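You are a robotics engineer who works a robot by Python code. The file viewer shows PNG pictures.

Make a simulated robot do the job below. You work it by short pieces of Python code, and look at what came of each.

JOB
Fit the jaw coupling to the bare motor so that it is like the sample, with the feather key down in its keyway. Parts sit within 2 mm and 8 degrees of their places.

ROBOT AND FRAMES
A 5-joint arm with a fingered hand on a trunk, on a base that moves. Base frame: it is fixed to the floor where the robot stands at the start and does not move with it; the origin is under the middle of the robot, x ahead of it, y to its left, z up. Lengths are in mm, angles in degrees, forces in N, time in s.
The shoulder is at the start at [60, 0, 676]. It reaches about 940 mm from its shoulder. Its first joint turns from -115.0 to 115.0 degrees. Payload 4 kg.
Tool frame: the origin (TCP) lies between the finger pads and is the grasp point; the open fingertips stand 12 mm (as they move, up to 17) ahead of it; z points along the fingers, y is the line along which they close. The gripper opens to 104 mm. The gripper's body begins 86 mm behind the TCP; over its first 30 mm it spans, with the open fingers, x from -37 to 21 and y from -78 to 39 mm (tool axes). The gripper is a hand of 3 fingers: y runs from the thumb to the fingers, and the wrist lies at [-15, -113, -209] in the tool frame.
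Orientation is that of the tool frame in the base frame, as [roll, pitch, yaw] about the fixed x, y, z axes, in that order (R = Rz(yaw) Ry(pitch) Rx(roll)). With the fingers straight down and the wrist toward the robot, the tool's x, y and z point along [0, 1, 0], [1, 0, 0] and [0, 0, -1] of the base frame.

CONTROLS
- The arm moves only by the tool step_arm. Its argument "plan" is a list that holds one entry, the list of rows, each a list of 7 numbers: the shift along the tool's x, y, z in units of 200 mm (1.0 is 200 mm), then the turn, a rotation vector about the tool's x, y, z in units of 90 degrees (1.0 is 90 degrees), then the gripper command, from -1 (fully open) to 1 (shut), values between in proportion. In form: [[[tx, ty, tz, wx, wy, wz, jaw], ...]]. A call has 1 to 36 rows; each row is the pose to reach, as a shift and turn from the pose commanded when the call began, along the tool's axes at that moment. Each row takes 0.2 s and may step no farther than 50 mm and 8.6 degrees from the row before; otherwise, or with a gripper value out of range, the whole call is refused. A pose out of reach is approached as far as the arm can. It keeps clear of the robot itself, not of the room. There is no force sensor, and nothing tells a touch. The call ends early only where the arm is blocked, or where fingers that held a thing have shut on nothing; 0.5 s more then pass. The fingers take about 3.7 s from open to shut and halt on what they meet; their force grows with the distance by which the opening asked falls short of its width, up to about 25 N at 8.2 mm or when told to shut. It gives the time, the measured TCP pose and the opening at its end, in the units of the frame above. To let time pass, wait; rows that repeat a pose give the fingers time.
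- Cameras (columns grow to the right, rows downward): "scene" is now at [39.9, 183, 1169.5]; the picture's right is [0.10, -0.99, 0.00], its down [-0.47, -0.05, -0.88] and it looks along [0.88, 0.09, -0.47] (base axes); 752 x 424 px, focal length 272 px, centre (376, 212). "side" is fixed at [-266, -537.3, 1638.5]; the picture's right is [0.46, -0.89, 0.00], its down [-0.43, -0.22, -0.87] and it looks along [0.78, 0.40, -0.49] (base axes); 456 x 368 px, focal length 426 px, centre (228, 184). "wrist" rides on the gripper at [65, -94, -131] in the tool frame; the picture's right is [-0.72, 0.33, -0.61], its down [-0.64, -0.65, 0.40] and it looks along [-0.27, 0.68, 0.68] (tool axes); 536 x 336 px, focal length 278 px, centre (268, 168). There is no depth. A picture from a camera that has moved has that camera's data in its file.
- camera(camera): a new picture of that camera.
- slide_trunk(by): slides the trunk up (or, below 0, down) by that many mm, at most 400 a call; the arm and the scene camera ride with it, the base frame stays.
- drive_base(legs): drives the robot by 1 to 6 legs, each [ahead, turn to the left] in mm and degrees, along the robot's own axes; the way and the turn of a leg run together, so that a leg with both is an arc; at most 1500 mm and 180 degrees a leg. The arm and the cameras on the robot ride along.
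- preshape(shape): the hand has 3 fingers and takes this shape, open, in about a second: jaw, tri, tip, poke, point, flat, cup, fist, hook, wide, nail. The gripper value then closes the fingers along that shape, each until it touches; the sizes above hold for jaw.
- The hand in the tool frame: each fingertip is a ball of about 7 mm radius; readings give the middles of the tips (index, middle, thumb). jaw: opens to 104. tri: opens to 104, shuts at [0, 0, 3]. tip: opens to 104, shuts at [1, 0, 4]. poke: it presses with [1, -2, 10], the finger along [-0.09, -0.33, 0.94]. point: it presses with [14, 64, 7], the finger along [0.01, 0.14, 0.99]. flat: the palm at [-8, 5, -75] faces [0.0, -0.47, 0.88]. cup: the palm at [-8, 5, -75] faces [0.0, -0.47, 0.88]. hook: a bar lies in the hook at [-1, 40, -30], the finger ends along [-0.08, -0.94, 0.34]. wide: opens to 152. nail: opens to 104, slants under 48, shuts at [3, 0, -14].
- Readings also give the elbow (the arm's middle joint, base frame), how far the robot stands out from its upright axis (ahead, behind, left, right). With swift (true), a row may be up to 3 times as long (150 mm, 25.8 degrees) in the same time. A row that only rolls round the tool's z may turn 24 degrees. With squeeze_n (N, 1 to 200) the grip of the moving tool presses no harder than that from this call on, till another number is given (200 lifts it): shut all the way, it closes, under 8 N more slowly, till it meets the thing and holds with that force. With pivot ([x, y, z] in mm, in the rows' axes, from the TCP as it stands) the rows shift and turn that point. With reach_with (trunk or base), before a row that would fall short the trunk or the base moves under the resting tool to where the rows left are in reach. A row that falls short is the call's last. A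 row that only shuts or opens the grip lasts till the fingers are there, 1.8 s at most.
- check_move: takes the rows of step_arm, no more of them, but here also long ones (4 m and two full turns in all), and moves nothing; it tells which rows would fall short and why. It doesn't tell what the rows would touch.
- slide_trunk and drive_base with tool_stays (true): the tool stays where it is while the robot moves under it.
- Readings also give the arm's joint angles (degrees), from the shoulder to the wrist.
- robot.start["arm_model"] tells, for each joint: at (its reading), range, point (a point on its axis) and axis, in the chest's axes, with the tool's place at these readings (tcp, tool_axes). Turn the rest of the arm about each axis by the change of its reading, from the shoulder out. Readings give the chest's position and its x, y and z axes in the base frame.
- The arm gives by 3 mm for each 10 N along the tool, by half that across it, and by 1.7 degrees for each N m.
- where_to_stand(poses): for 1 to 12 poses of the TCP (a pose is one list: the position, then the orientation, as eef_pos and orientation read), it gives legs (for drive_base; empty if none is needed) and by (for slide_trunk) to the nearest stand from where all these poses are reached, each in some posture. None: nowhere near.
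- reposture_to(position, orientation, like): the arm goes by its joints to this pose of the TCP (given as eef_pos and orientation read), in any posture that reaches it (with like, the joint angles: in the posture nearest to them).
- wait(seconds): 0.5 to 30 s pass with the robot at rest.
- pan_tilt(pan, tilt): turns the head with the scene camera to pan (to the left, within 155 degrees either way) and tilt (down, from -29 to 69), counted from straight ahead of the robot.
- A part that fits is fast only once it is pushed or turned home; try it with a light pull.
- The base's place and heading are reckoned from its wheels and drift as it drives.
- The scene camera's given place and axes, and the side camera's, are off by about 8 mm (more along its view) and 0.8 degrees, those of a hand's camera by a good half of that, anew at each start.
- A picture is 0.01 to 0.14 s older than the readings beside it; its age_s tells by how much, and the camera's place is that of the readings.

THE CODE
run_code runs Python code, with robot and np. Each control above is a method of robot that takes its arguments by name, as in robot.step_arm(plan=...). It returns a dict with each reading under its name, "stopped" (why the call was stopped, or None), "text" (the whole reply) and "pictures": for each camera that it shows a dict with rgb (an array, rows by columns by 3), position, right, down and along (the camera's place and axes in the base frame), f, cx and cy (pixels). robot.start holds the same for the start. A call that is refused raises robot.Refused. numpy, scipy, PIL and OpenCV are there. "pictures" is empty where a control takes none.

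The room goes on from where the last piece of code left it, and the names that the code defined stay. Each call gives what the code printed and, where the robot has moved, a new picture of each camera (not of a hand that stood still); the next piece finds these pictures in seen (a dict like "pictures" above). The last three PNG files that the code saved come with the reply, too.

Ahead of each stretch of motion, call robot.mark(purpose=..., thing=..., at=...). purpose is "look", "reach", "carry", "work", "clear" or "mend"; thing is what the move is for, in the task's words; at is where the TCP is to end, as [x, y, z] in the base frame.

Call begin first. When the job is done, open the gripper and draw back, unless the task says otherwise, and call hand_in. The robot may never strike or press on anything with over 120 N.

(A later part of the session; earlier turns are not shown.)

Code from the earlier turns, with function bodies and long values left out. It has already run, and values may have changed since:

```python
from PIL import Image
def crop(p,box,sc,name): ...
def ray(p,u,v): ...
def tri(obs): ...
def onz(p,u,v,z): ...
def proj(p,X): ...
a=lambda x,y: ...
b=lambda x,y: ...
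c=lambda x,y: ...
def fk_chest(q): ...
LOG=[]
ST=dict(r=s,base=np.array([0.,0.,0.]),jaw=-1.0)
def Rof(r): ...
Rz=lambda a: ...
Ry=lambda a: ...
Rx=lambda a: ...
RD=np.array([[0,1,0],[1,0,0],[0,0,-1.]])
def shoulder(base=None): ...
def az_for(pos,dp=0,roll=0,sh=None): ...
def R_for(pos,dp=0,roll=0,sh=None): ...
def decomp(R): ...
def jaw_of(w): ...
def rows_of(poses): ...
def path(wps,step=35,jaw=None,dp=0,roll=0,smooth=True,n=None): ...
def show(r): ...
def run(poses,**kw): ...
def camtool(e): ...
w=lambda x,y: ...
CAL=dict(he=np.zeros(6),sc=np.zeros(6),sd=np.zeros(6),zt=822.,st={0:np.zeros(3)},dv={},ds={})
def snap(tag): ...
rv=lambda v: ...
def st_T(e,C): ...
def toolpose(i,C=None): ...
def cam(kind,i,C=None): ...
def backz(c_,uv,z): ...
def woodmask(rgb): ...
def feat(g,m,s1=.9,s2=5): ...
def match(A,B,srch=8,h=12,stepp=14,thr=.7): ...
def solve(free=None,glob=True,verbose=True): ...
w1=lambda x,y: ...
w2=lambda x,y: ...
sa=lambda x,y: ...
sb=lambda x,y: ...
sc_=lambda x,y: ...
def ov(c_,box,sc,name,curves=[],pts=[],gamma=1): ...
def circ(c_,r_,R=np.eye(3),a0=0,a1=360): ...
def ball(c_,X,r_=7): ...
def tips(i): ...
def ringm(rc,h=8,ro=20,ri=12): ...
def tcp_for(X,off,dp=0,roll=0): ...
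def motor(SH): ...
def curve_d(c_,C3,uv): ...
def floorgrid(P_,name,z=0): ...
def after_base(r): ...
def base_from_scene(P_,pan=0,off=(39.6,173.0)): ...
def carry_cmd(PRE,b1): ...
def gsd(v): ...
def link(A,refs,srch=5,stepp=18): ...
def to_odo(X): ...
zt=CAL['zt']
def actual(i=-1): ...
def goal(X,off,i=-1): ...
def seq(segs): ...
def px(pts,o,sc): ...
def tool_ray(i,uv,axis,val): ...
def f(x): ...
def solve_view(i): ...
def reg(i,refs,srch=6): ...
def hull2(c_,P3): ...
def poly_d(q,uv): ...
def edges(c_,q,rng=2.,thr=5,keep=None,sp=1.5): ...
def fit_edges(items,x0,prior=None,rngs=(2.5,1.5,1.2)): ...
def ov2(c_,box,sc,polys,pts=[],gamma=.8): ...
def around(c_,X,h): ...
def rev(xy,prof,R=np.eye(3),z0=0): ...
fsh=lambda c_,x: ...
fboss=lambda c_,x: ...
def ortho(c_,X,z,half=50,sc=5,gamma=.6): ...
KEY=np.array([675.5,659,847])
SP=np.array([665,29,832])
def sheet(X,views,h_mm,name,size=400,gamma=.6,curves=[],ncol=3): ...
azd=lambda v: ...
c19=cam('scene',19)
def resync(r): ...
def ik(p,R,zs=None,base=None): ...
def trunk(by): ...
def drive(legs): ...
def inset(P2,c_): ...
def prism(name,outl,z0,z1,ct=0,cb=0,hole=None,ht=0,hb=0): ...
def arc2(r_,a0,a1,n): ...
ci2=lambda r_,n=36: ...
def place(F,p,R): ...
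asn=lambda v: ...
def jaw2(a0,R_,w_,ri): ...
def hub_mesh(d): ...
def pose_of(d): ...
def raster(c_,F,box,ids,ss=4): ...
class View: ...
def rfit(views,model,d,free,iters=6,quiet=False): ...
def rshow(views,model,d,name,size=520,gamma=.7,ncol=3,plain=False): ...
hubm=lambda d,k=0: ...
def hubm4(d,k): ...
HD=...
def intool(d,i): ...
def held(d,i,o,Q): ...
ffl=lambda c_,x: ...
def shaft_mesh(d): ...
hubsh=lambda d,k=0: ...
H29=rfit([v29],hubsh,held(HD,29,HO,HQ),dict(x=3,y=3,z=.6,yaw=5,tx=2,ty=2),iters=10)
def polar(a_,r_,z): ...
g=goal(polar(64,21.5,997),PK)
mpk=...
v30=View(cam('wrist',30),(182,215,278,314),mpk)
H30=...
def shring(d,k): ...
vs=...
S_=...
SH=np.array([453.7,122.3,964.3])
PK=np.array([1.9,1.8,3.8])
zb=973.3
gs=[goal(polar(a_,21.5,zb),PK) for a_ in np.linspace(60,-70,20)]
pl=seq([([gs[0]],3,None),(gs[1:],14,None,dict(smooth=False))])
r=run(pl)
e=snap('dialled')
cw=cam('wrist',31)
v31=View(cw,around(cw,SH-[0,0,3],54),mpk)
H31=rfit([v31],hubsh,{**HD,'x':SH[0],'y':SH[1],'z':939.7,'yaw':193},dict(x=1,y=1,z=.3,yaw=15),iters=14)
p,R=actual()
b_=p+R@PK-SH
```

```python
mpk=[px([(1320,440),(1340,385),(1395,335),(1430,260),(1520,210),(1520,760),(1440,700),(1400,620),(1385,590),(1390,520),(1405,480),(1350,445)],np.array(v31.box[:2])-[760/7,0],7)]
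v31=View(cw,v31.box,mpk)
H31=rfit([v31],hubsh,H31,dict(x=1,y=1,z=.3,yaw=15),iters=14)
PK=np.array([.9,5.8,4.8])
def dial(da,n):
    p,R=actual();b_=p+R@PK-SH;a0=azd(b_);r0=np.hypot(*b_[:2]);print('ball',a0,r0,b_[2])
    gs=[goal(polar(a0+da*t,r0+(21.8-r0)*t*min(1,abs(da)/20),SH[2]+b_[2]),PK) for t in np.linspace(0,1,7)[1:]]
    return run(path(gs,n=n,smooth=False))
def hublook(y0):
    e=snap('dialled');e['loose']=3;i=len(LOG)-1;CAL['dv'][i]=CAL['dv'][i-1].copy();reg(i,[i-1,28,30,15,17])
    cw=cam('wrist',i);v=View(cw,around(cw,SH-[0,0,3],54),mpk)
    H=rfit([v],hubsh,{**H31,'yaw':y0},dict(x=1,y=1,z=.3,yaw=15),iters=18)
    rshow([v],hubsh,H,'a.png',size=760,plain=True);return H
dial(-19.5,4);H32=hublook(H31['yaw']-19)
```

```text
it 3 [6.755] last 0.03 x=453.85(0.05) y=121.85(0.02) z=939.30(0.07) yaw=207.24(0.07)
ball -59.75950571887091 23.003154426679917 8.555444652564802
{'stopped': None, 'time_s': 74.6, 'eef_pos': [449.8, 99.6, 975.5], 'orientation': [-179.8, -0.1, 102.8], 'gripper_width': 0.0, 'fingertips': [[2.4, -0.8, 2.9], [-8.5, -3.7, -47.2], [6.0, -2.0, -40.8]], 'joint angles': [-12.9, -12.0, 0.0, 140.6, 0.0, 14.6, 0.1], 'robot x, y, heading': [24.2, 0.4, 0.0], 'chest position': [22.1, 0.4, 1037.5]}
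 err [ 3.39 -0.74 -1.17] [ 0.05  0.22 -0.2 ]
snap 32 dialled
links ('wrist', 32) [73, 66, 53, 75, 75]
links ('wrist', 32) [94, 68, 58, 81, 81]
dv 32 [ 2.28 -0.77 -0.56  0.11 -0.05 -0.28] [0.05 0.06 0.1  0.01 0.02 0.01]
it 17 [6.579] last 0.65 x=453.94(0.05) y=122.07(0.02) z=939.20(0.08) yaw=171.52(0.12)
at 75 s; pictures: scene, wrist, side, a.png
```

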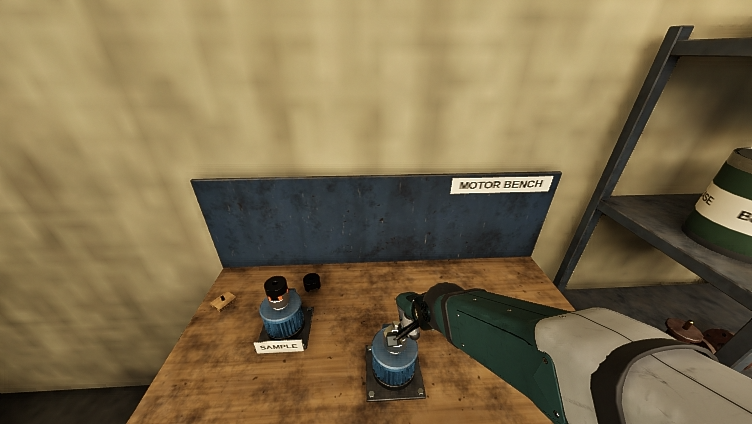

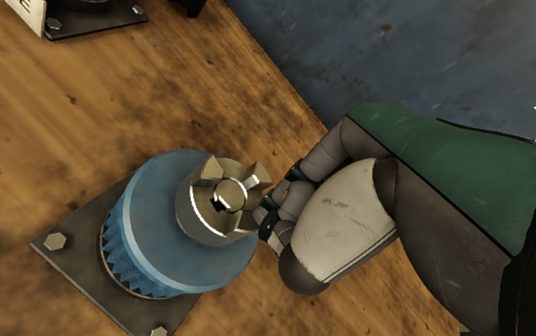

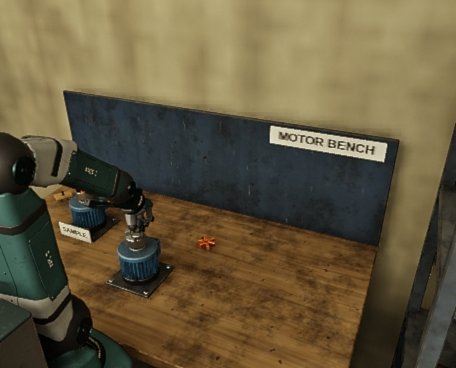

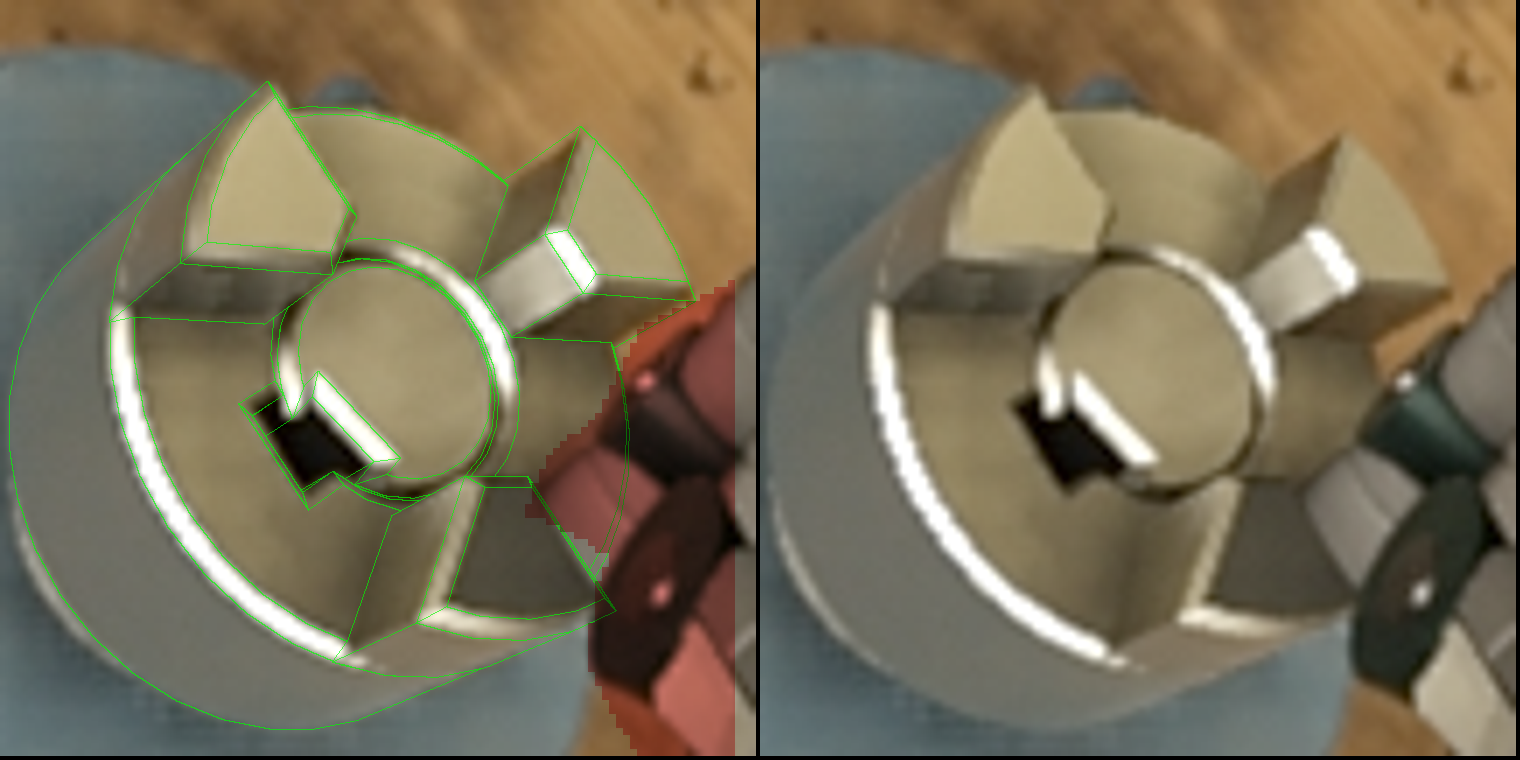

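```python
PK=np.array([2.,-.5,3.2])
p,R=actual();b_=p+R@PK-SH;a0=azd(b_);print(a0,np.hypot(*b_[:2]),b_[2])
gs=[goal(polar(a_,22.5,973.3),PK) for a_ in np.linspace(a0+8,-41,8)]
robot.mark(purpose='work',thing='steel coupling hub (turn its keyway to the shaft keyway)',at=list(map(float,gs[-1])))
r=run(path(gs,n=7,smooth=False))
H33=hublook(176)
p,R=actual();b_=p+R@PK-SH;print(azd(b_),np.hypot(*b_[:2]),b_[2])
```

```text
-95.65773314305542 22.292821637928515 8.613750403579388
{'stopped': None, 'time_s': 76.4, 'eef_pos': [466.4, 106.6, 976.7], 'orientation': [179.7, 0.0, 103.3], 'gripper_width': 0.0, 'fingertips': [[2.1, -1.3, 2.2], [-8.5, -3.7, -47.2], [6.0, -2.0, -40.8]], 'joint angles': [-13.3, -8.6, 0.0, 137.5, 0.0, 13.9, -0.1], 'robot x, y, heading': [24.2, 0.4, 0.0], 'chest position': [22.1, 0.4, 1037.5]}
 err [ 0.8  -1.19 -0.35] [ 0.07 -0.29 -0.13]
snap 33 dialled
links ('wrist', 33) [75, 69, 45, 75, 73]
links ('wrist', 33) [62, 78, 53, 84, 84]
dv 33 [ 2.16 -0.95 -0.2   0.1  -0.47 -0.16] [0.07 0.08 0.12 0.02 0.03 0.01]
it 4 [5.974] last 0.05 x=454.14(0.04) y=122.28(0.02) z=939.26(0.06) yaw=174.86(0.09)
-41.53219314064252 22.547474857327956 9.347893749319383
at 76 s; pictures: scene, wrist, side, a.png
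```

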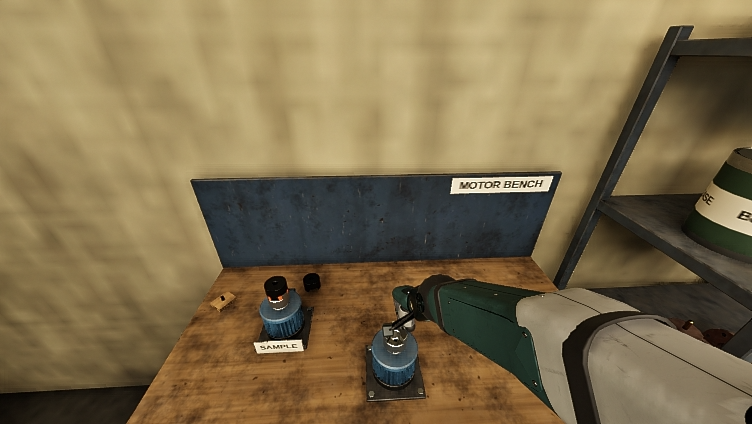

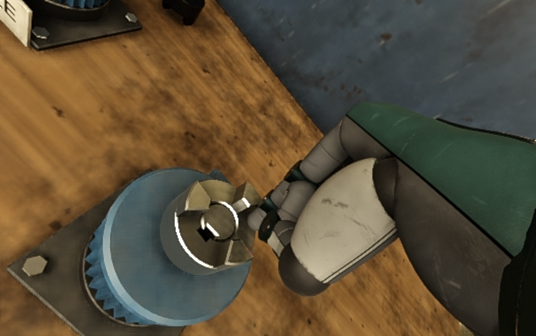

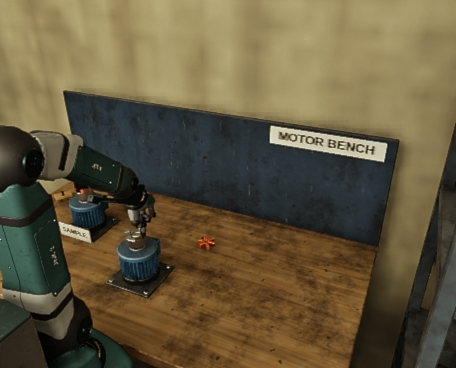

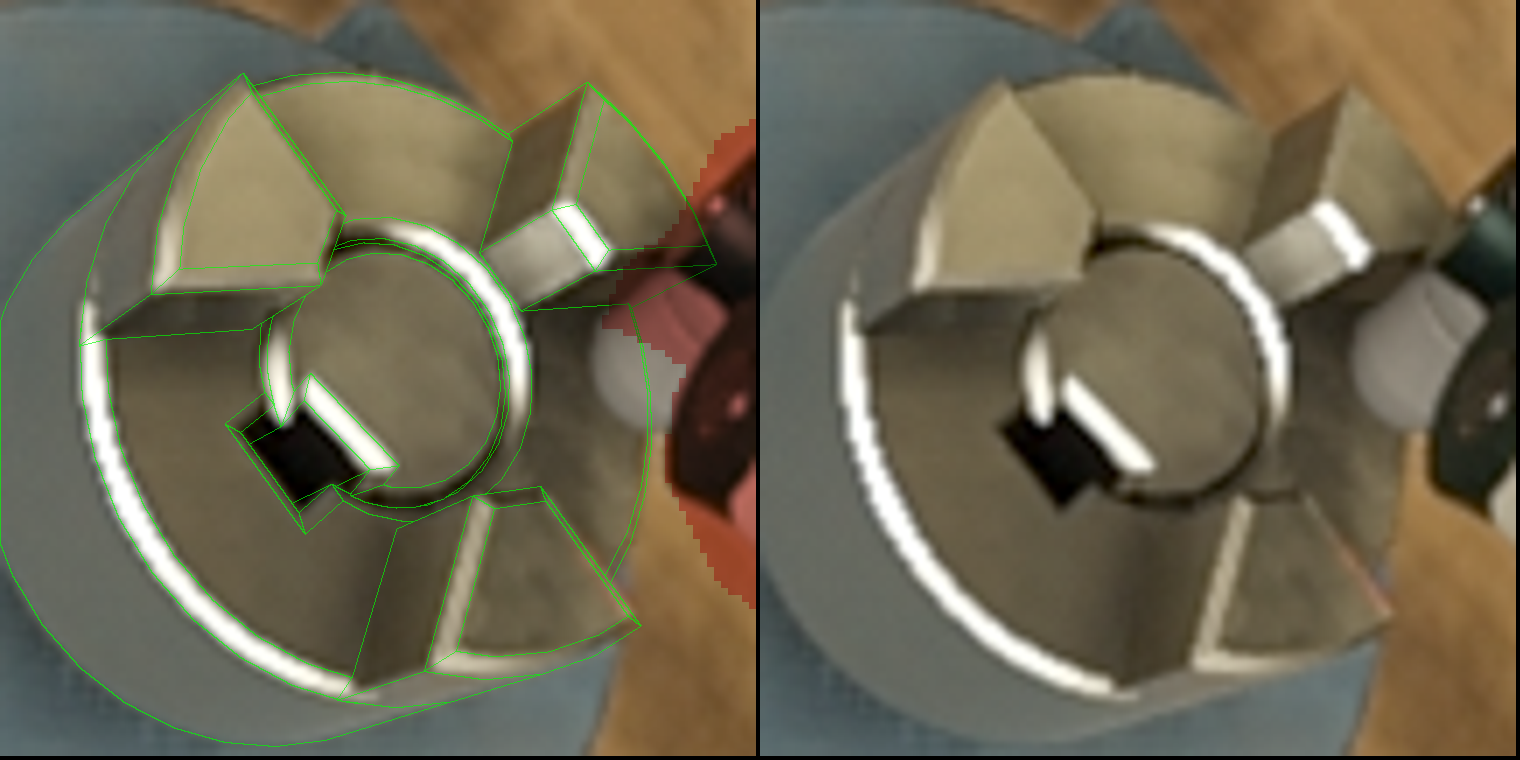

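```python
mpk.append(px([(585,350),(600,290),(680,255),(700,440),(630,435)],around(cam('wrist',33),SH-[0,0,3],54)[:2],7))
dial(8.2,4);H34=hublook(182)
```

```text
ball -41.53219314064252 22.547474857327956 9.347893749319383
{'stopped': None, 'time_s': 77.6, 'eef_pos': [468.6, 110.0, 976.9], 'orientation': [179.7, -0.1, 103.3], 'gripper_width': 0.0, 'fingertips': [[2.0, 0.5, 3.3], [-8.5, -3.7, -47.2], [6.0, -2.0, -40.8]], 'joint angles': [-13.6, -8.3, 0.0, 137.1, 0.0, 13.9, 0.2], 'robot x, y, heading': [24.2, 0.4, 0.0], 'chest position': [22.3, 0.3, 1036.7]}
 err [ 1.29 -0.52 -0.15] [ 0.17 -0.27 -0.45]
snap 34 dialled
links ('wrist', 34) [80, 74, 47, 77, 74]
links ('wrist', 34) [88, 71, 53, 78, 79]
dv 34 [ 1.74 -1.3   0.43  0.26 -0.48 -0.41] [0.06 0.08 0.1  0.02 0.03 0.01]
it 3 [6.185] last 0.03 x=454.26(0.04) y=122.23(0.02) z=939.14(0.06) yaw=186.22(0.08)
at 78 s; pictures: scene, wrist, side, a.png
```

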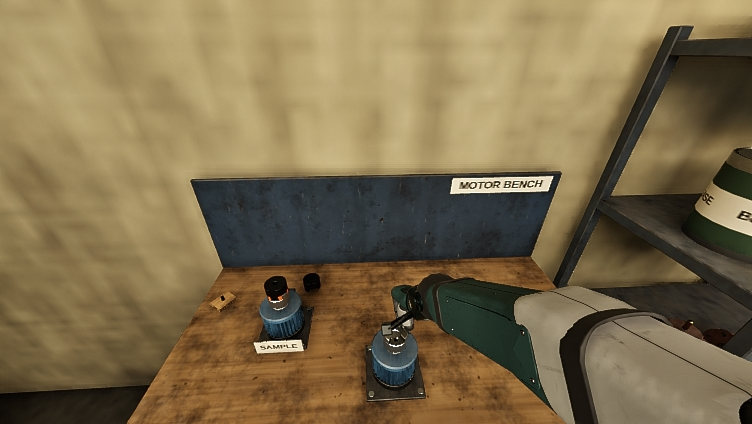

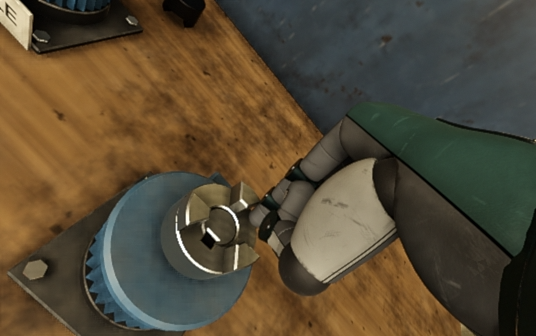

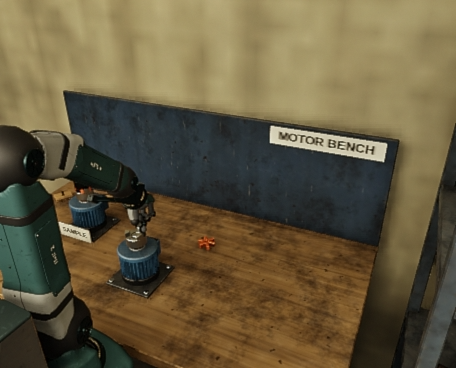

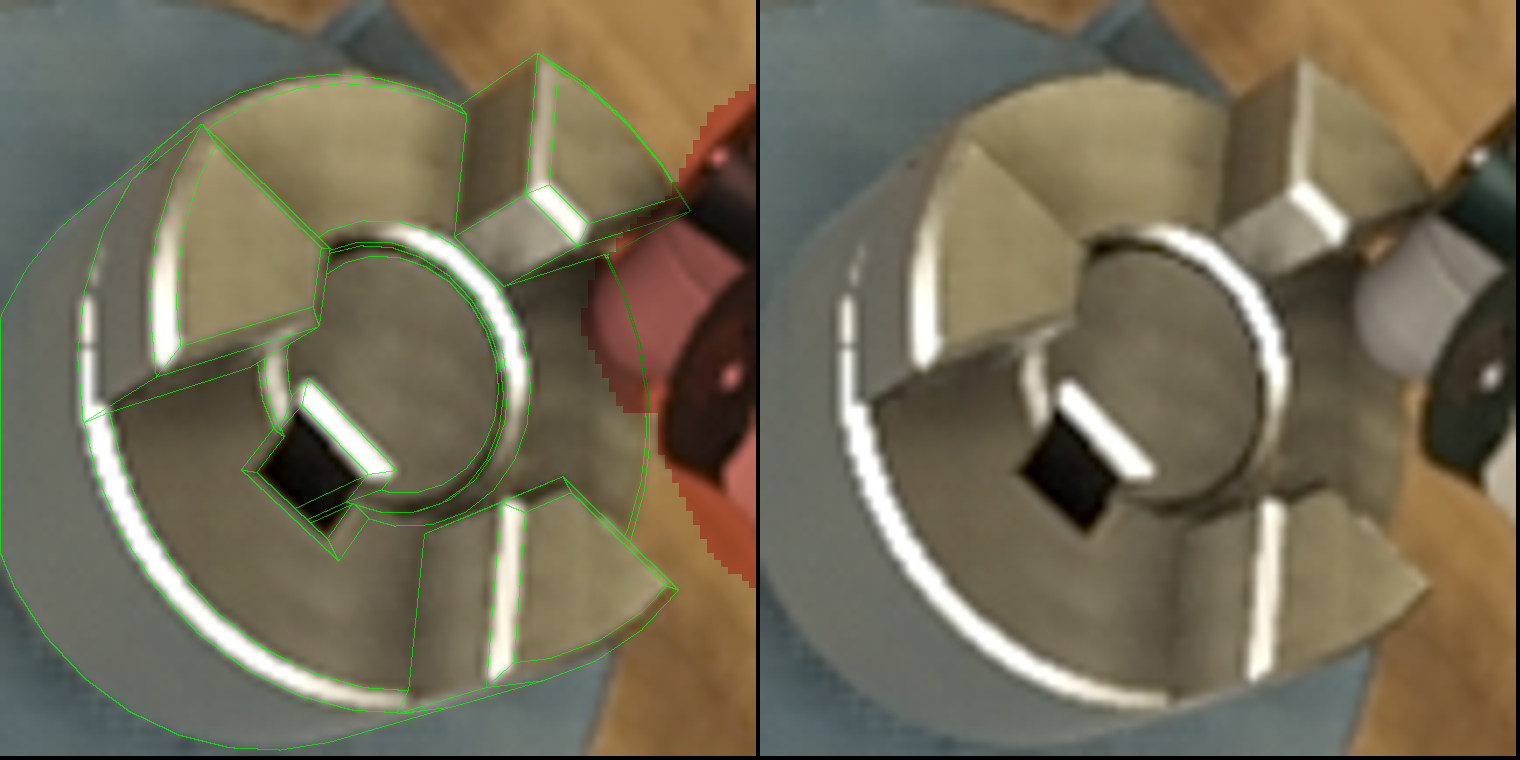

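```python
v32=View(cam('wrist',32),around(cam('wrist',32),SH-[0,0,3],54),mpk);H32=rfit([v32],hubsh,H32,dict(x=1,y=1,z=.3,yaw=15),iters=10)
p,R=actual();b_=p+R@PK-SH;a0=azd(b_);a1=-95.66+(184.3-H32['yaw']);print(a0,a1)
gs=[goal(polar(a_,22.3,973.3),PK) for a_ in np.linspace(a0-6,a1+6,6)]
g=goal(polar(a1,22.3,973.1),PK,32)
print(g,goal(polar(a1,22.3,973.1),PK))
pl=seq([(gs,4,None,dict(smooth=False)),([g],4,None)])
r=run(pl)
H35=hublook(184.5)
p,R=actual();b_=p+R@PK-SH;print(azd(b_),np.hypot(*b_[:2]),b_[2])
```

```text
it 4 [6.204] last 0.02 x=453.83(0.05) y=122.09(0.02) z=939.40(0.07) yaw=170.61(0.10)
-34.66482430727727 -81.96627284053775
[451.72 100.45 976.85] [452.24 100.98 975.87]
{'stopped': None, 'time_s': 79.8, 'eef_pos': [453.5, 99.3, 975.3], 'orientation': [-179.9, 0.0, 102.8], 'gripper_width': 0.0, 'fingertips': [[2.0, 0.5, 3.3], [-8.5, -3.7, -47.2], [6.0, -2.0, -40.8]], 'joint angles': [-12.8, -11.2, 0.0, 139.8, 0.0, 14.4, 0.0], 'robot x, y, heading': [24.2, 0.4, 0.0], 'chest position': [22.6, 0.6, 1036.7]}
 err [ 1.78 -1.15 -1.55] [-0.02  0.1  -0.04]
snap 35 dialled
links ('wrist', 35) [76, 60, 47, 69, 69]
links ('wrist', 35) [79, 68, 53, 82, 83]
dv 35 [ 2.04 -0.46 -0.42  0.07 -0.12 -0.15] [0.06 0.07 0.11 0.01 0.02 0.01]
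it 4 [6.102] last 0.01 x=453.92(0.05) y=121.96(0.02) z=939.12(0.07) yaw=185.42(0.08)
-82.49197475619185 21.97096722019331 8.937319728979787
at 80 s; pictures: scene, wrist, side, a.png
```

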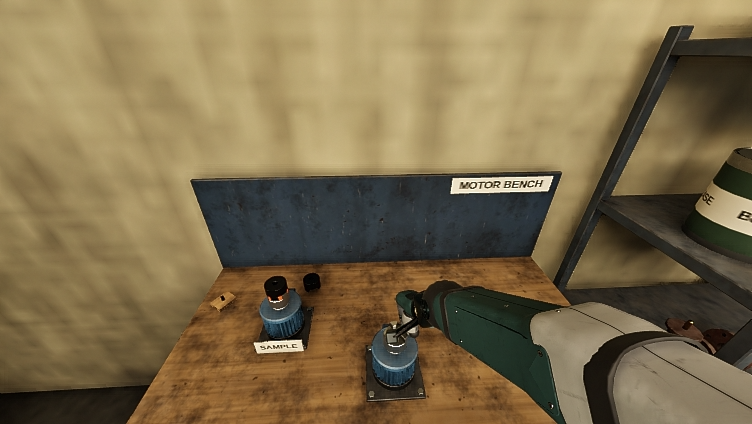

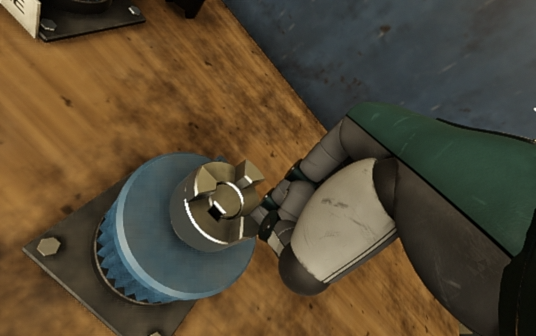

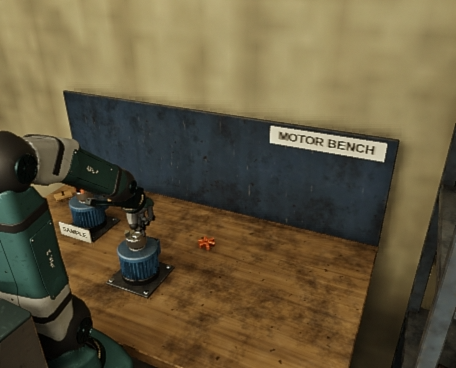

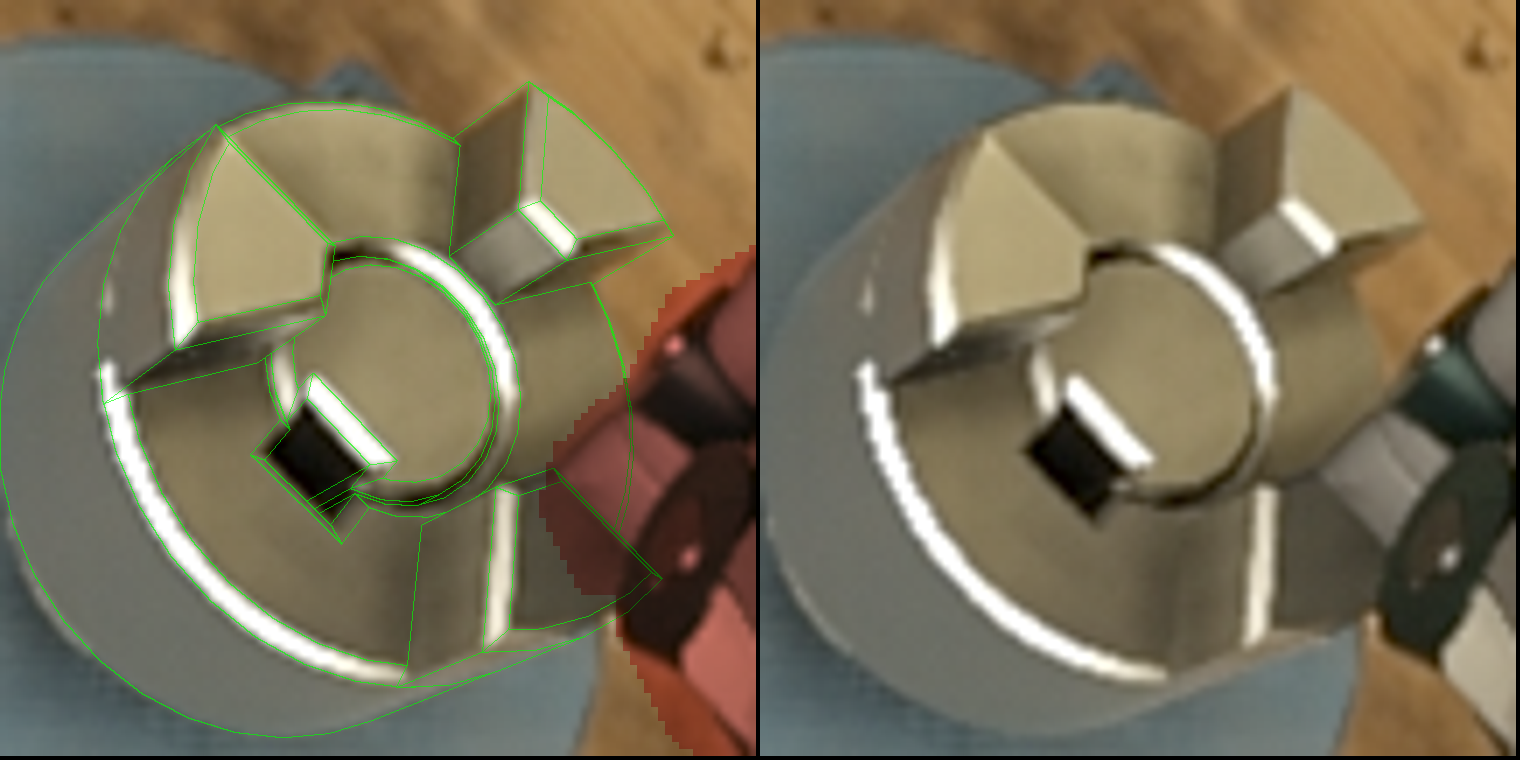

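```python
dial(-2.1,3);H36=hublook(183.8)
p,R=actual();b_=p+R@PK-SH;print(azd(b_),np.hypot(*b_[:2]),b_[2])
Image.fromarray(np.hstack([ortho(cam('wrist',k),SH-[10,0,0],963.0,14,20) for k in (34,35,36)])).save('b.png')
```

```text
ball -82.49197475619185 21.97096722019331 8.937319728979787
{'stopped': None, 'time_s': 80.9, 'eef_pos': [452.6, 100.6, 975.6], 'orientation': [-179.9, 0.0, 102.8], 'gripper_width': 0.0, 'fingertips': [[1.4, 1.3, 2.5], [-8.5, -3.7, -47.2], [6.0, -2.0, -40.8]], 'joint angles': [-12.8, -11.4, 0.0, 139.9, 0.0, 14.5, 0.0], 'robot x, y, heading': [24.2, 0.4, 0.0], 'chest position': [22.5, 0.5, 1036.7]}
 err [ 1.68  0.23 -1.25] [-0.02  0.1  -0.06]
snap 36 dialled
links ('wrist', 36) [77, 66, 49, 74, 75]
links ('wrist', 36) [93, 67, 54, 82, 81]
dv 36 [ 1.82 -0.54 -0.28  0.08 -0.13 -0.16] [0.05 0.06 0.09 0.01 0.02 0.01]
it 3 [5.917] last 0.06 x=453.84(0.05) y=122.02(0.02) z=939.16(0.07) yaw=183.45(0.09)
-85.16621655780814 22.008241147789025 9.073877383099784
at 81 s; pictures: scene, wrist, side, a.png, b.png
```

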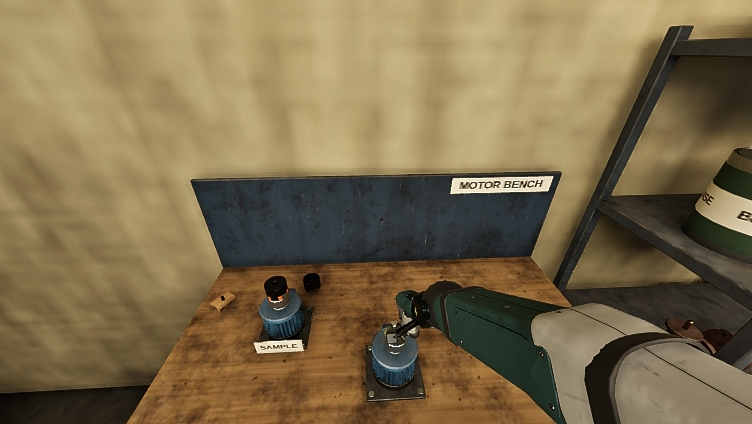

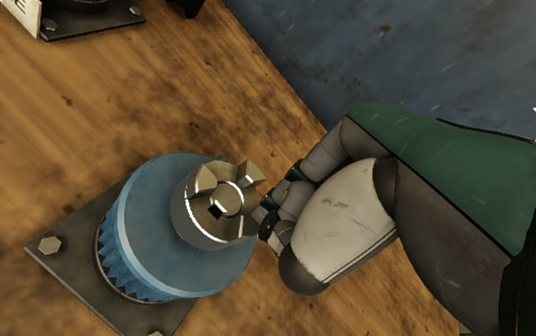

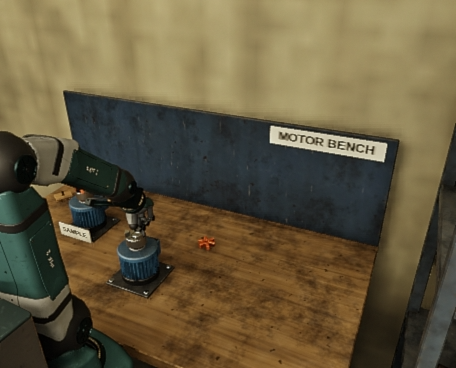

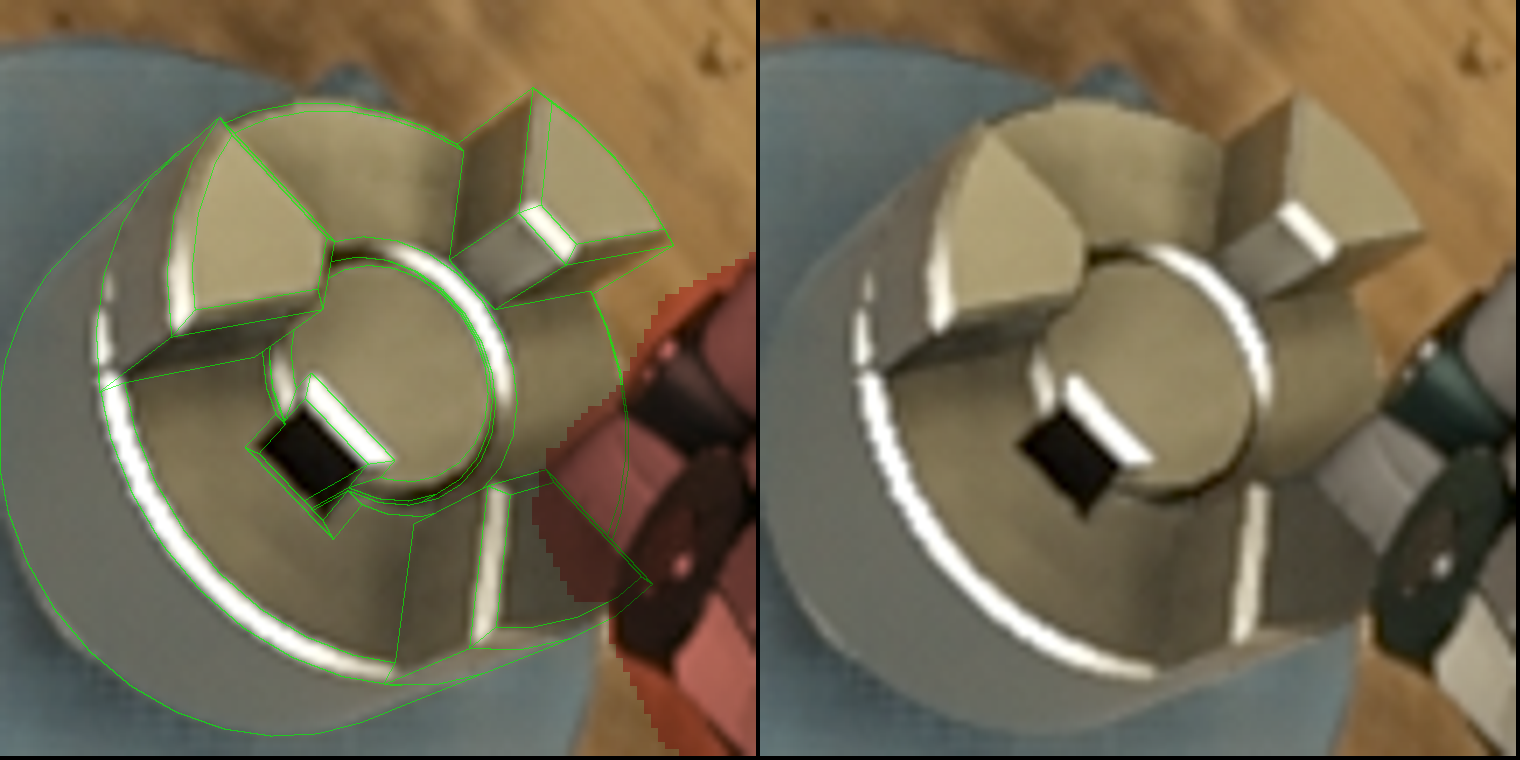

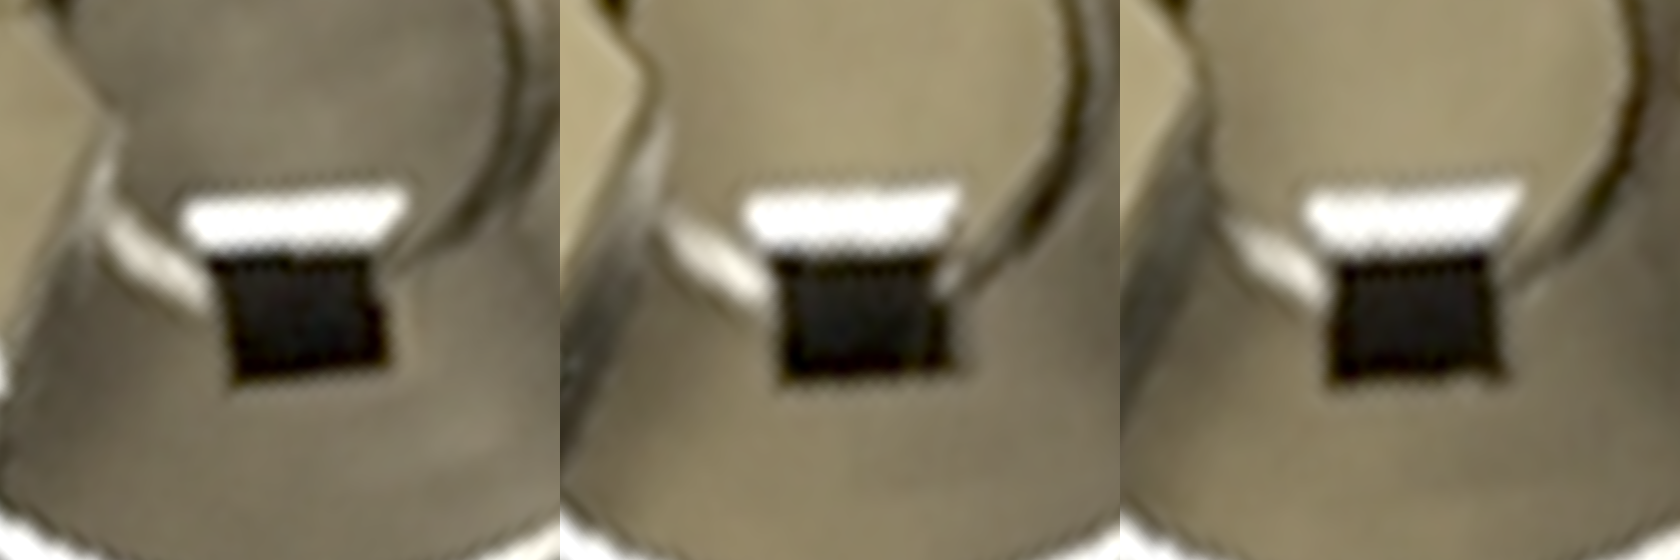

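```python
p=ST['p'];g=p+[14,8,48]
robot.mark(purpose='clear',thing='steel coupling hub',at=list(map(float,g)))
r=run(path([p+[6,0,2],g],n=5))
e=snap('hub free');e['loose']=3;i=len(LOG)-1;CAL['dv'][i]=CAL['dv'][i-1].copy();reg(i,[6,28,30,15,17,20])
cw=cam('wrist',i);v=View(cw,around(cw,SH-[0,0,3],48),mpk[:1])
H37=rfit([v],hubsh,H36,dict(x=1,y=1,z=.3,yaw=15),iters=10);rshow([v],hubsh,H37,'a.png',size=580,plain=True)
rect=lambda a_,b_:np.array([[a_,-b_],[a_,b_],[-a_,b_],[-a_,-b_]])/2
def keym(d,k=0): return place(prism('key',rect(d['ka'],d['kb']),-d['kl'],0,d['kc'],d['kc']),*pose_of(d))
def blockm(d,k=0):
    d={**d,'x':d['x']+d.get(f'x{k}',0),'y':d['y']+d.get(f'y{k}',0)}
    return keym(d)+place(prism('blk',rect(d['ba'],d['bb']),0,d['bh'],1.),np.array([d['x']+d.get('bx',0),d['y']+d.get('by',0),zt]),Rz(d['yaw']+d.get('byaw',0)))
KD=dict(x=672.5,y=658.5,z=848.,yaw=59.,ka=7.5,kb=7.5,kl=24.,kc=.8,ba=52.,bb=60.,bh=13.,tx=0,ty=0)
vs=[View(cam(*v),around(cam(*v),KEY-[3,0,15],h),cell=6) for v,h in((('scene',19),22),(('scene',0),19),(('scene',7),21),(('scene',22),18),(('scene',37),18),(('side',0),12),(('wrist',1),30))]
for k in (22,37): link(('scene',k),[('scene',0),('wrist',8),('wrist',1)],4)
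sv=CAL['st'][2].copy();solve(free=[22,37],glob=False);print(sv)
vs=[View(cam(*v),around(cam(*v),KEY-[3,0,15],h),cell=6) for v,h in((('scene',19),22),(('scene',0),19),(('scene',7),21),(('scene',22),18),(('scene',37),18),(('side',0),12),(('wrist',1),30))]
CAL['st'][2]=sv;solve_view(37);solve_view(22)
KD=rfit(vs,blockm,{**KD,**{f'{a_}{k}':0 for a_ in 'xy' for k in range(7)}},dict(x=5,y=5,z=3,yaw=5,ba=3,bb=3,bh=2,**{f'{a_}{k}':1. for a_ in 'xy' for k in range(7)}),iters=14)
rshow(vs,blockm,KD,'b.png',size=330,ncol=4)
print('base outline',[backz(c19,np.array([(648,846),(708,742),(795,693),(900,700),(975,755)])/2,z) for z in (150,250)])
```

```text
{'stopped': None, 'time_s': 82.4, 'eef_pos': [466.1, 108.3, 1025.6], 'orientation': [180.0, -0.2, 103.4], 'gripper_width': 0.0, 'fingertips': [[3.3, 1.7, 3.0], [-8.5, -3.7, -47.2], [6.0, -2.0, -40.8]], 'joint angles': [-13.5, -13.3, 0.0, 132.8, 0.0, 23.5, 0.2], 'robot x, y, heading': [24.2, 0.4, 0.0], 'chest position': [22.6, 0.5, 1036.7]}
 err [ 1.18 -0.07  0.75] [ 0.19  0.05 -0.13]
snap 37 hub free
links ('wrist', 37) [55, 63, 63, 70, 69, 53]
links ('wrist', 37) [59, 59, 57, 64, 65, 54]
dv 37 [ 1.76 -0.93  0.25  0.19 -0.18 -0.27] [0.1  0.11 0.14 0.02 0.03 0.01]
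it 5 [5.956] last 0.04 x=453.69(0.04) y=121.94(0.02) z=939.13(0.08) yaw=183.28(0.08)
links ('scene', 22) [215, 87, 25]
links ('scene', 37) [128, 50, 21]
ds 37 [ 0.12  0.15 -0.03 -0.01  0.01  0.04] +- [0.48 0.43 0.27 0.03 0.03 0.02]
dv 37 [ 1.76 -0.91  0.24  0.19 -0.19 -0.27] +- [0.1  0.11 0.14 0.02 0.03 0.01]
st 2 [ 3.65 -0.97 -0.05] +- [0.05 0.12 0.01]
[ 3.65 -0.94 -0.05]
it 13 [7.473, 7.757, 7.854, 6.766, 6.631, 7.606, 6.018] last 0.63 x=674.44(0.40) y=659.00(0.40) z=848.05(0.29) yaw=58.63(0.31) ba=53.50(0.24) bb=59.79(0.22) bh=12.11(0.11) x0=0.71(0.42) x1=0.47(0.47) x2=0.49(0.45) x3=-0.24(0.45) x4=-0.70(0.46) x5=-0.54(0.54) x6=-0.12(0.44) y0=0.11(0.41) y1=-0.06(0.46) y2=0.37(0.43) y3=-0.05(0.46) y4=-0.06(0.44) y5=-0.38(0.58) y6=0.09(0.44)
base outline [array([[-204.34,  200.52,  150.  ],
       [ -75.09,  277.86,  150.  ],
       [  78.1 ,  276.12,  150.  ],
       [ 222.92,  190.87,  150.  ],
       [ 281.4 ,   76.54,  150.  ]]), array([[-185.87,  203.7 ,  250.  ],
       [ -69.91,  273.09,  250.  ],
       [  67.53,  271.53,  250.  ],
       [ 197.46,  195.04,  250.  ],
       [ 249.93,   92.46,  250.  ]])]
at 82 s; pictures: scene, wrist, side, a.png, b.png
```

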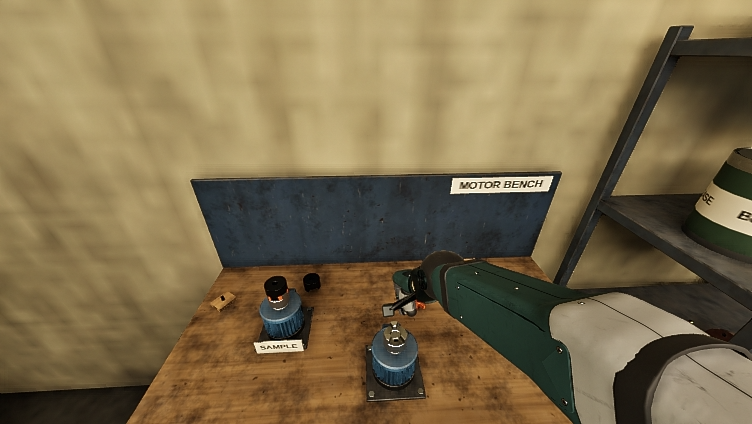

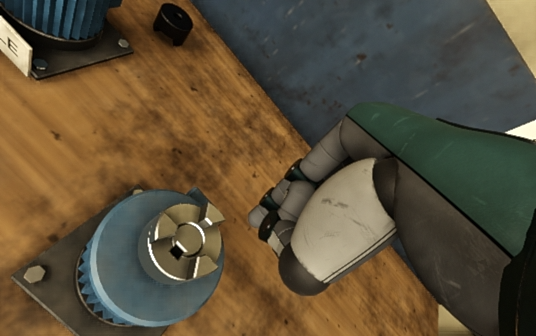

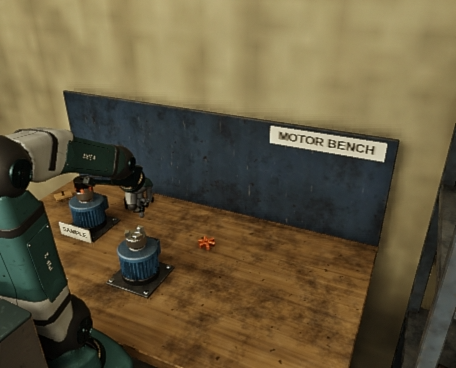

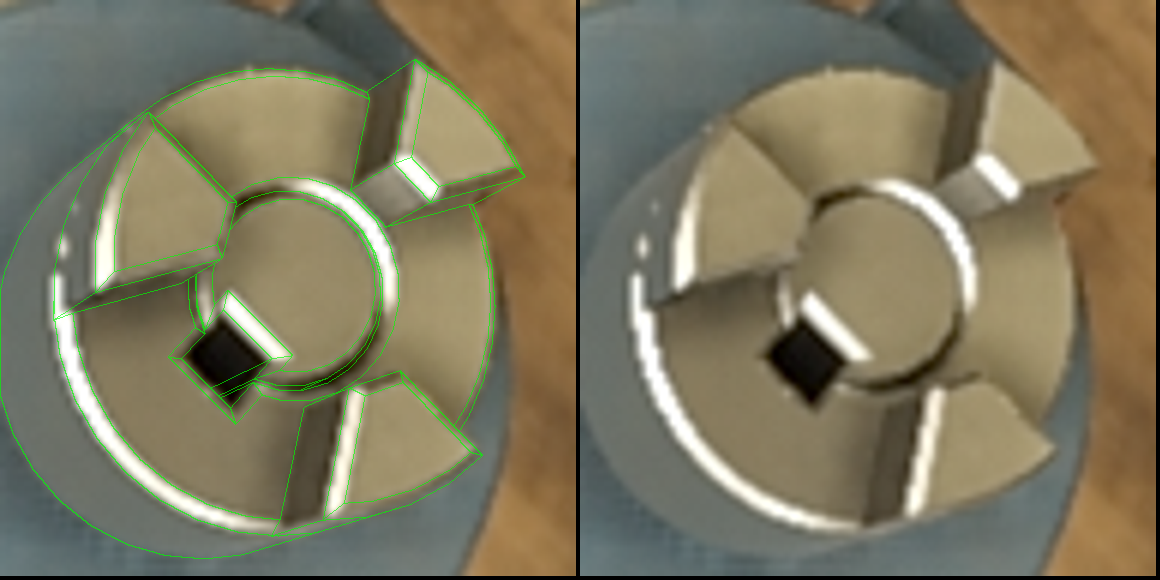

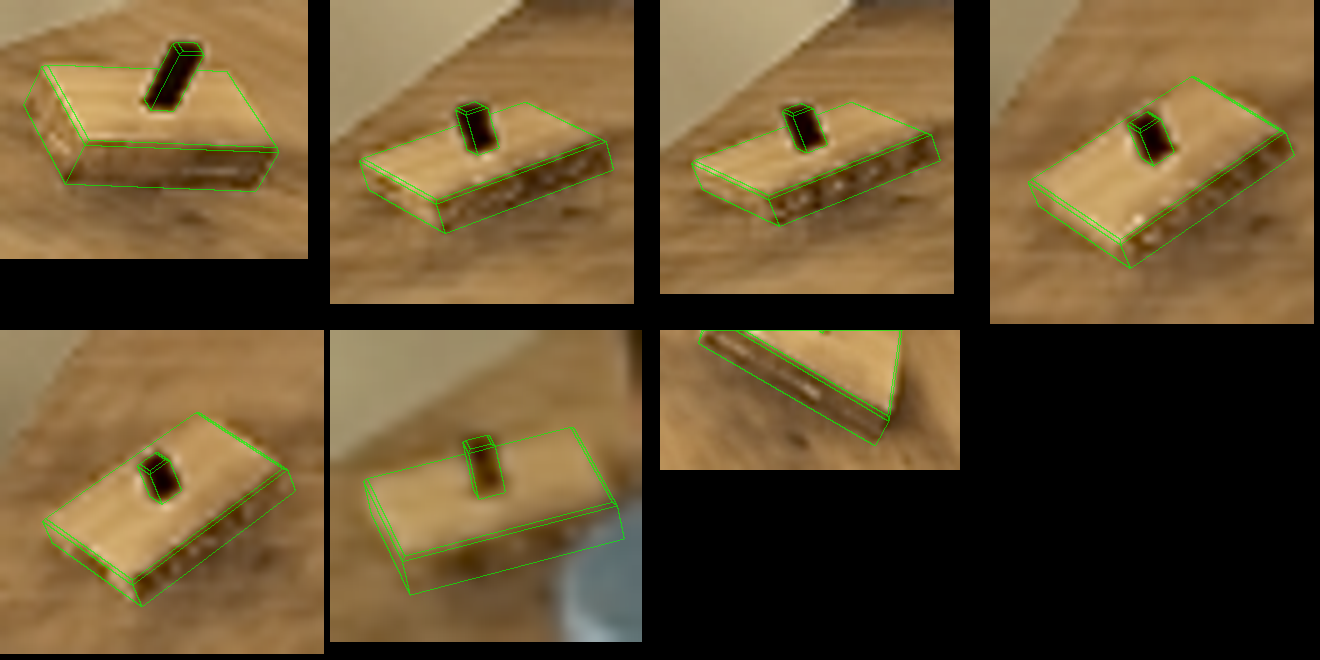

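```python
from scipy.optimize import brentq
def lean(phi):
    az,dp,ro=decomp(Rx(-phi)@RD);return -az,dp,ro      # pinch heading minus arm azimuth, pitch, roll
def lean_for(X,psi,sh=None):
    return brentq(lambda ph:az_for(X,*lean(ph)[1:],sh=sh)[0]+lean(ph)[0]-psi,-70,70)
SLOT=polar(183.6,11.7,964.3);KEY=np.array([674.4,659,845.])
for sx in (0,20,40,60,80):
    def f(sy):
        sh=np.array([sx,sy]);ph=lean_for(KEY,58.6,sh);return az_for(SLOT,*lean(ph)[1:],sh=sh)[0]+lean(ph)[0]-3.6
    sy=brentq(f,200,480);sh=np.array([sx,sy]);ph=lean_for(KEY,58.6,sh);_,dp,ro=lean(ph);b=np.array([sx-60,sy,0])
    print(sx,round(sy),'lean',round(ph,1),np.round(lean(ph),1),ik(KEY,R_for(KEY,dp,ro,sh),base=b),ik(SLOT+[0,0,30],R_for(SLOT,dp,ro,sh),base=b),'spider turn',az_for(SH,sh=sh)[0]-az_for(SP,sh=sh)[0])
def spider_mesh(d):
    o=[]
    for k in range(6): o+=[(Rz(60*k)@[x_,y_,0])[:2] for x_,y_ in((d['L'],-d['aw']),(d['L'],d['aw']))]+list(arc2(d['rc'],60*k+asn(d['aw']/d['rc']),60*k+60-asn(d['aw']/d['rc']),2))
    return prism('sp',np.array(o),0,d['sh'],d['spc'],d['spc'],ci2(d['rh'],16),d['spc'],d['spc'])
spm=lambda d,k=0:place(spider_mesh(d),*pose_of(d))
SD=dict(x=666.5,y=29.5,z=zt,yaw=38.,L=27.5,aw=3.7,rc=11.,sh=13.,spc=1.,rh=4.5,tx=0,ty=0)
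vs=[View(cam(*v),around(cam(*v),SP,h),cell=6) for v,h in((('wrist',20),20),(('scene',22),13),(('side',0),12))]
SD=rfit(vs,spm,SD,dict(x=3,y=3,yaw=5,L=1,aw=.5,sh=1,rc=1),iters=12);rshow(vs,spm,SD,'a.png',size=440)
```

```text
Traceback (most recent call last):
  File "code53", line 11, in <module>
    sy=brentq(f,200,480);sh=np.array([sx,sy]);ph=lean_for(KEY,58.6,sh);_,dp,ro=lean(ph);b=np.array([sx-60,sy,0])
ValueError: f(a) and f(b) must have different signs
at 82 s; pictures: none, as the robot has not moved
```

```python
def f(sx,sy):
    sh=np.array([sx,sy]);ph=lean_for(KEY,58.6,sh);return az_for(SLOT,*lean(ph)[1:],sh=sh)[0]+lean(ph)[0]-3.6
for sx in (20,40,60,80,100):
    print(sx,[round(f(sx,sy),1) for sy in range(220,460,40)])
    if f(sx,200)*f(sx,440)<0:
        sy=brentq(lambda y:f(sx,y),200,440);sh=np.array([sx,sy]);ph=lean_for(KEY,58.6,sh);_,dp,ro=lean(ph);b=np.array([sx-60,sy,0])
        print('  ',round(sy),'lean',round(ph,1),np.round(lean(ph),1),ik(KEY,R_for(KEY,dp,ro,sh),base=b),ik(SLOT+[0,0,30],R_for(SLOT,dp,ro,sh),base=b),'spider turn',az_for(SH,sh=sh)[0]-az_for(SP,sh=sh)[0])
def spider_mesh(d):
    o=[]
    for k in range(6): o+=[(Rz(60*k)@[x_,y_,0])[:2] for x_,y_ in((d['L'],-d['aw']),(d['L'],d['aw']))]+list(arc2(d['rc'],60*k+asn(d['aw']/d['rc']),60*k+60-asn(d['aw']/d['rc']),2))
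    return prism('sp',np.array(o),0,d['sh'],d['spc'],d['spc'],ci2(d['rh'],16),d['spc'],d['spc'])
spm=lambda d,k=0:place(spider_mesh(d),*pose_of(d))
SD=dict(x=666.5,y=29.5,z=zt,yaw=38.,L=27.5,aw=3.7,rc=11.,sh=13.,spc=1.,rh=4.5,tx=0,ty=0)
vs=[View(cam(*v),around(cam(*v),SP,h),cell=6) for v,h in((('wrist',20),20),(('scene',22),13),(('side',0),12))]
SD=rfit(vs,spm,SD,dict(x=3,y=3,yaw=5,L=1,aw=.5,sh=1,rc=1),iters=12);rshow(vs,spm,SD,'a.png',size=440)
```

```text
20 [np.float64(8.3), np.float64(5.9), np.float64(3.8), np.float64(2.1), np.float64(0.9), np.float64(0.2)]
   432 lean 36.1 [ 38.  -12.8 -50.5] [-20.59  44.14   0.    92.28   0.    -6.22 -50.45] [ 34.41   5.48   0.   124.37   0.     0.36 -50.45] spider turn -4.017898206552019
40 [np.float64(6.9), np.float64(4.2), np.float64(2.0), np.float64(0.3), np.float64(-1.0), np.float64(-1.7)]
   348 lean 27.5 [ 31.5  -7.9 -40.9] [-27.07  46.92   0.    83.91   0.     4.26 -40.91] [ 27.93  -3.     0.   131.33   0.     6.76 -40.91] spider turn -2.176321768718065
60 [np.float64(5.3), np.float64(2.5), np.float64(0.1), np.float64(-1.7), np.float64(-3.0), np.float64(-3.8)]
   302 lean 23.4 [ 27.8  -5.9 -35.7] [-30.81  48.09   0.    80.58   0.     8.47 -35.72] [ 24.19  -8.76   0.   136.09   0.     9.81 -35.72] spider turn -0.9549658411544684
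80 [np.float64(3.6), np.float64(0.6), np.float64(-1.9), np.float64(-3.8), np.float64(-5.1), np.float64(-5.9)]
   268 lean 20.4 [ 24.8  -4.5 -31.7] [-33.78  48.68   0.    78.81   0.    10.98 -31.71] [ 21.22 -13.92   0.   140.11   0.    12.27 -31.71] spider turn 0.12324434234894
100 [np.float64(1.7), np.float64(-1.5), np.float64(-4.1), np.float64(-6.1), np.float64(-7.5), np.float64(-8.2)]
   241 lean 18.0 [ 22.3  -3.6 -28.3] [-36.34  48.92   0.    77.93   0.    12.6  -28.31] [ 18.66 -18.86   0.   143.68   0.    14.63 -28.31] spider turn 1.1484192371705433
it 11 [4.945, 7.75, 6.265] last 0.39 x=668.09(0.15) y=30.13(0.09) yaw=38.43(0.29) L=27.13(0.15) aw=4.29(0.09) sh=14.23(0.16) rc=12.23(0.22)
at 82 s; pictures: a.png
```

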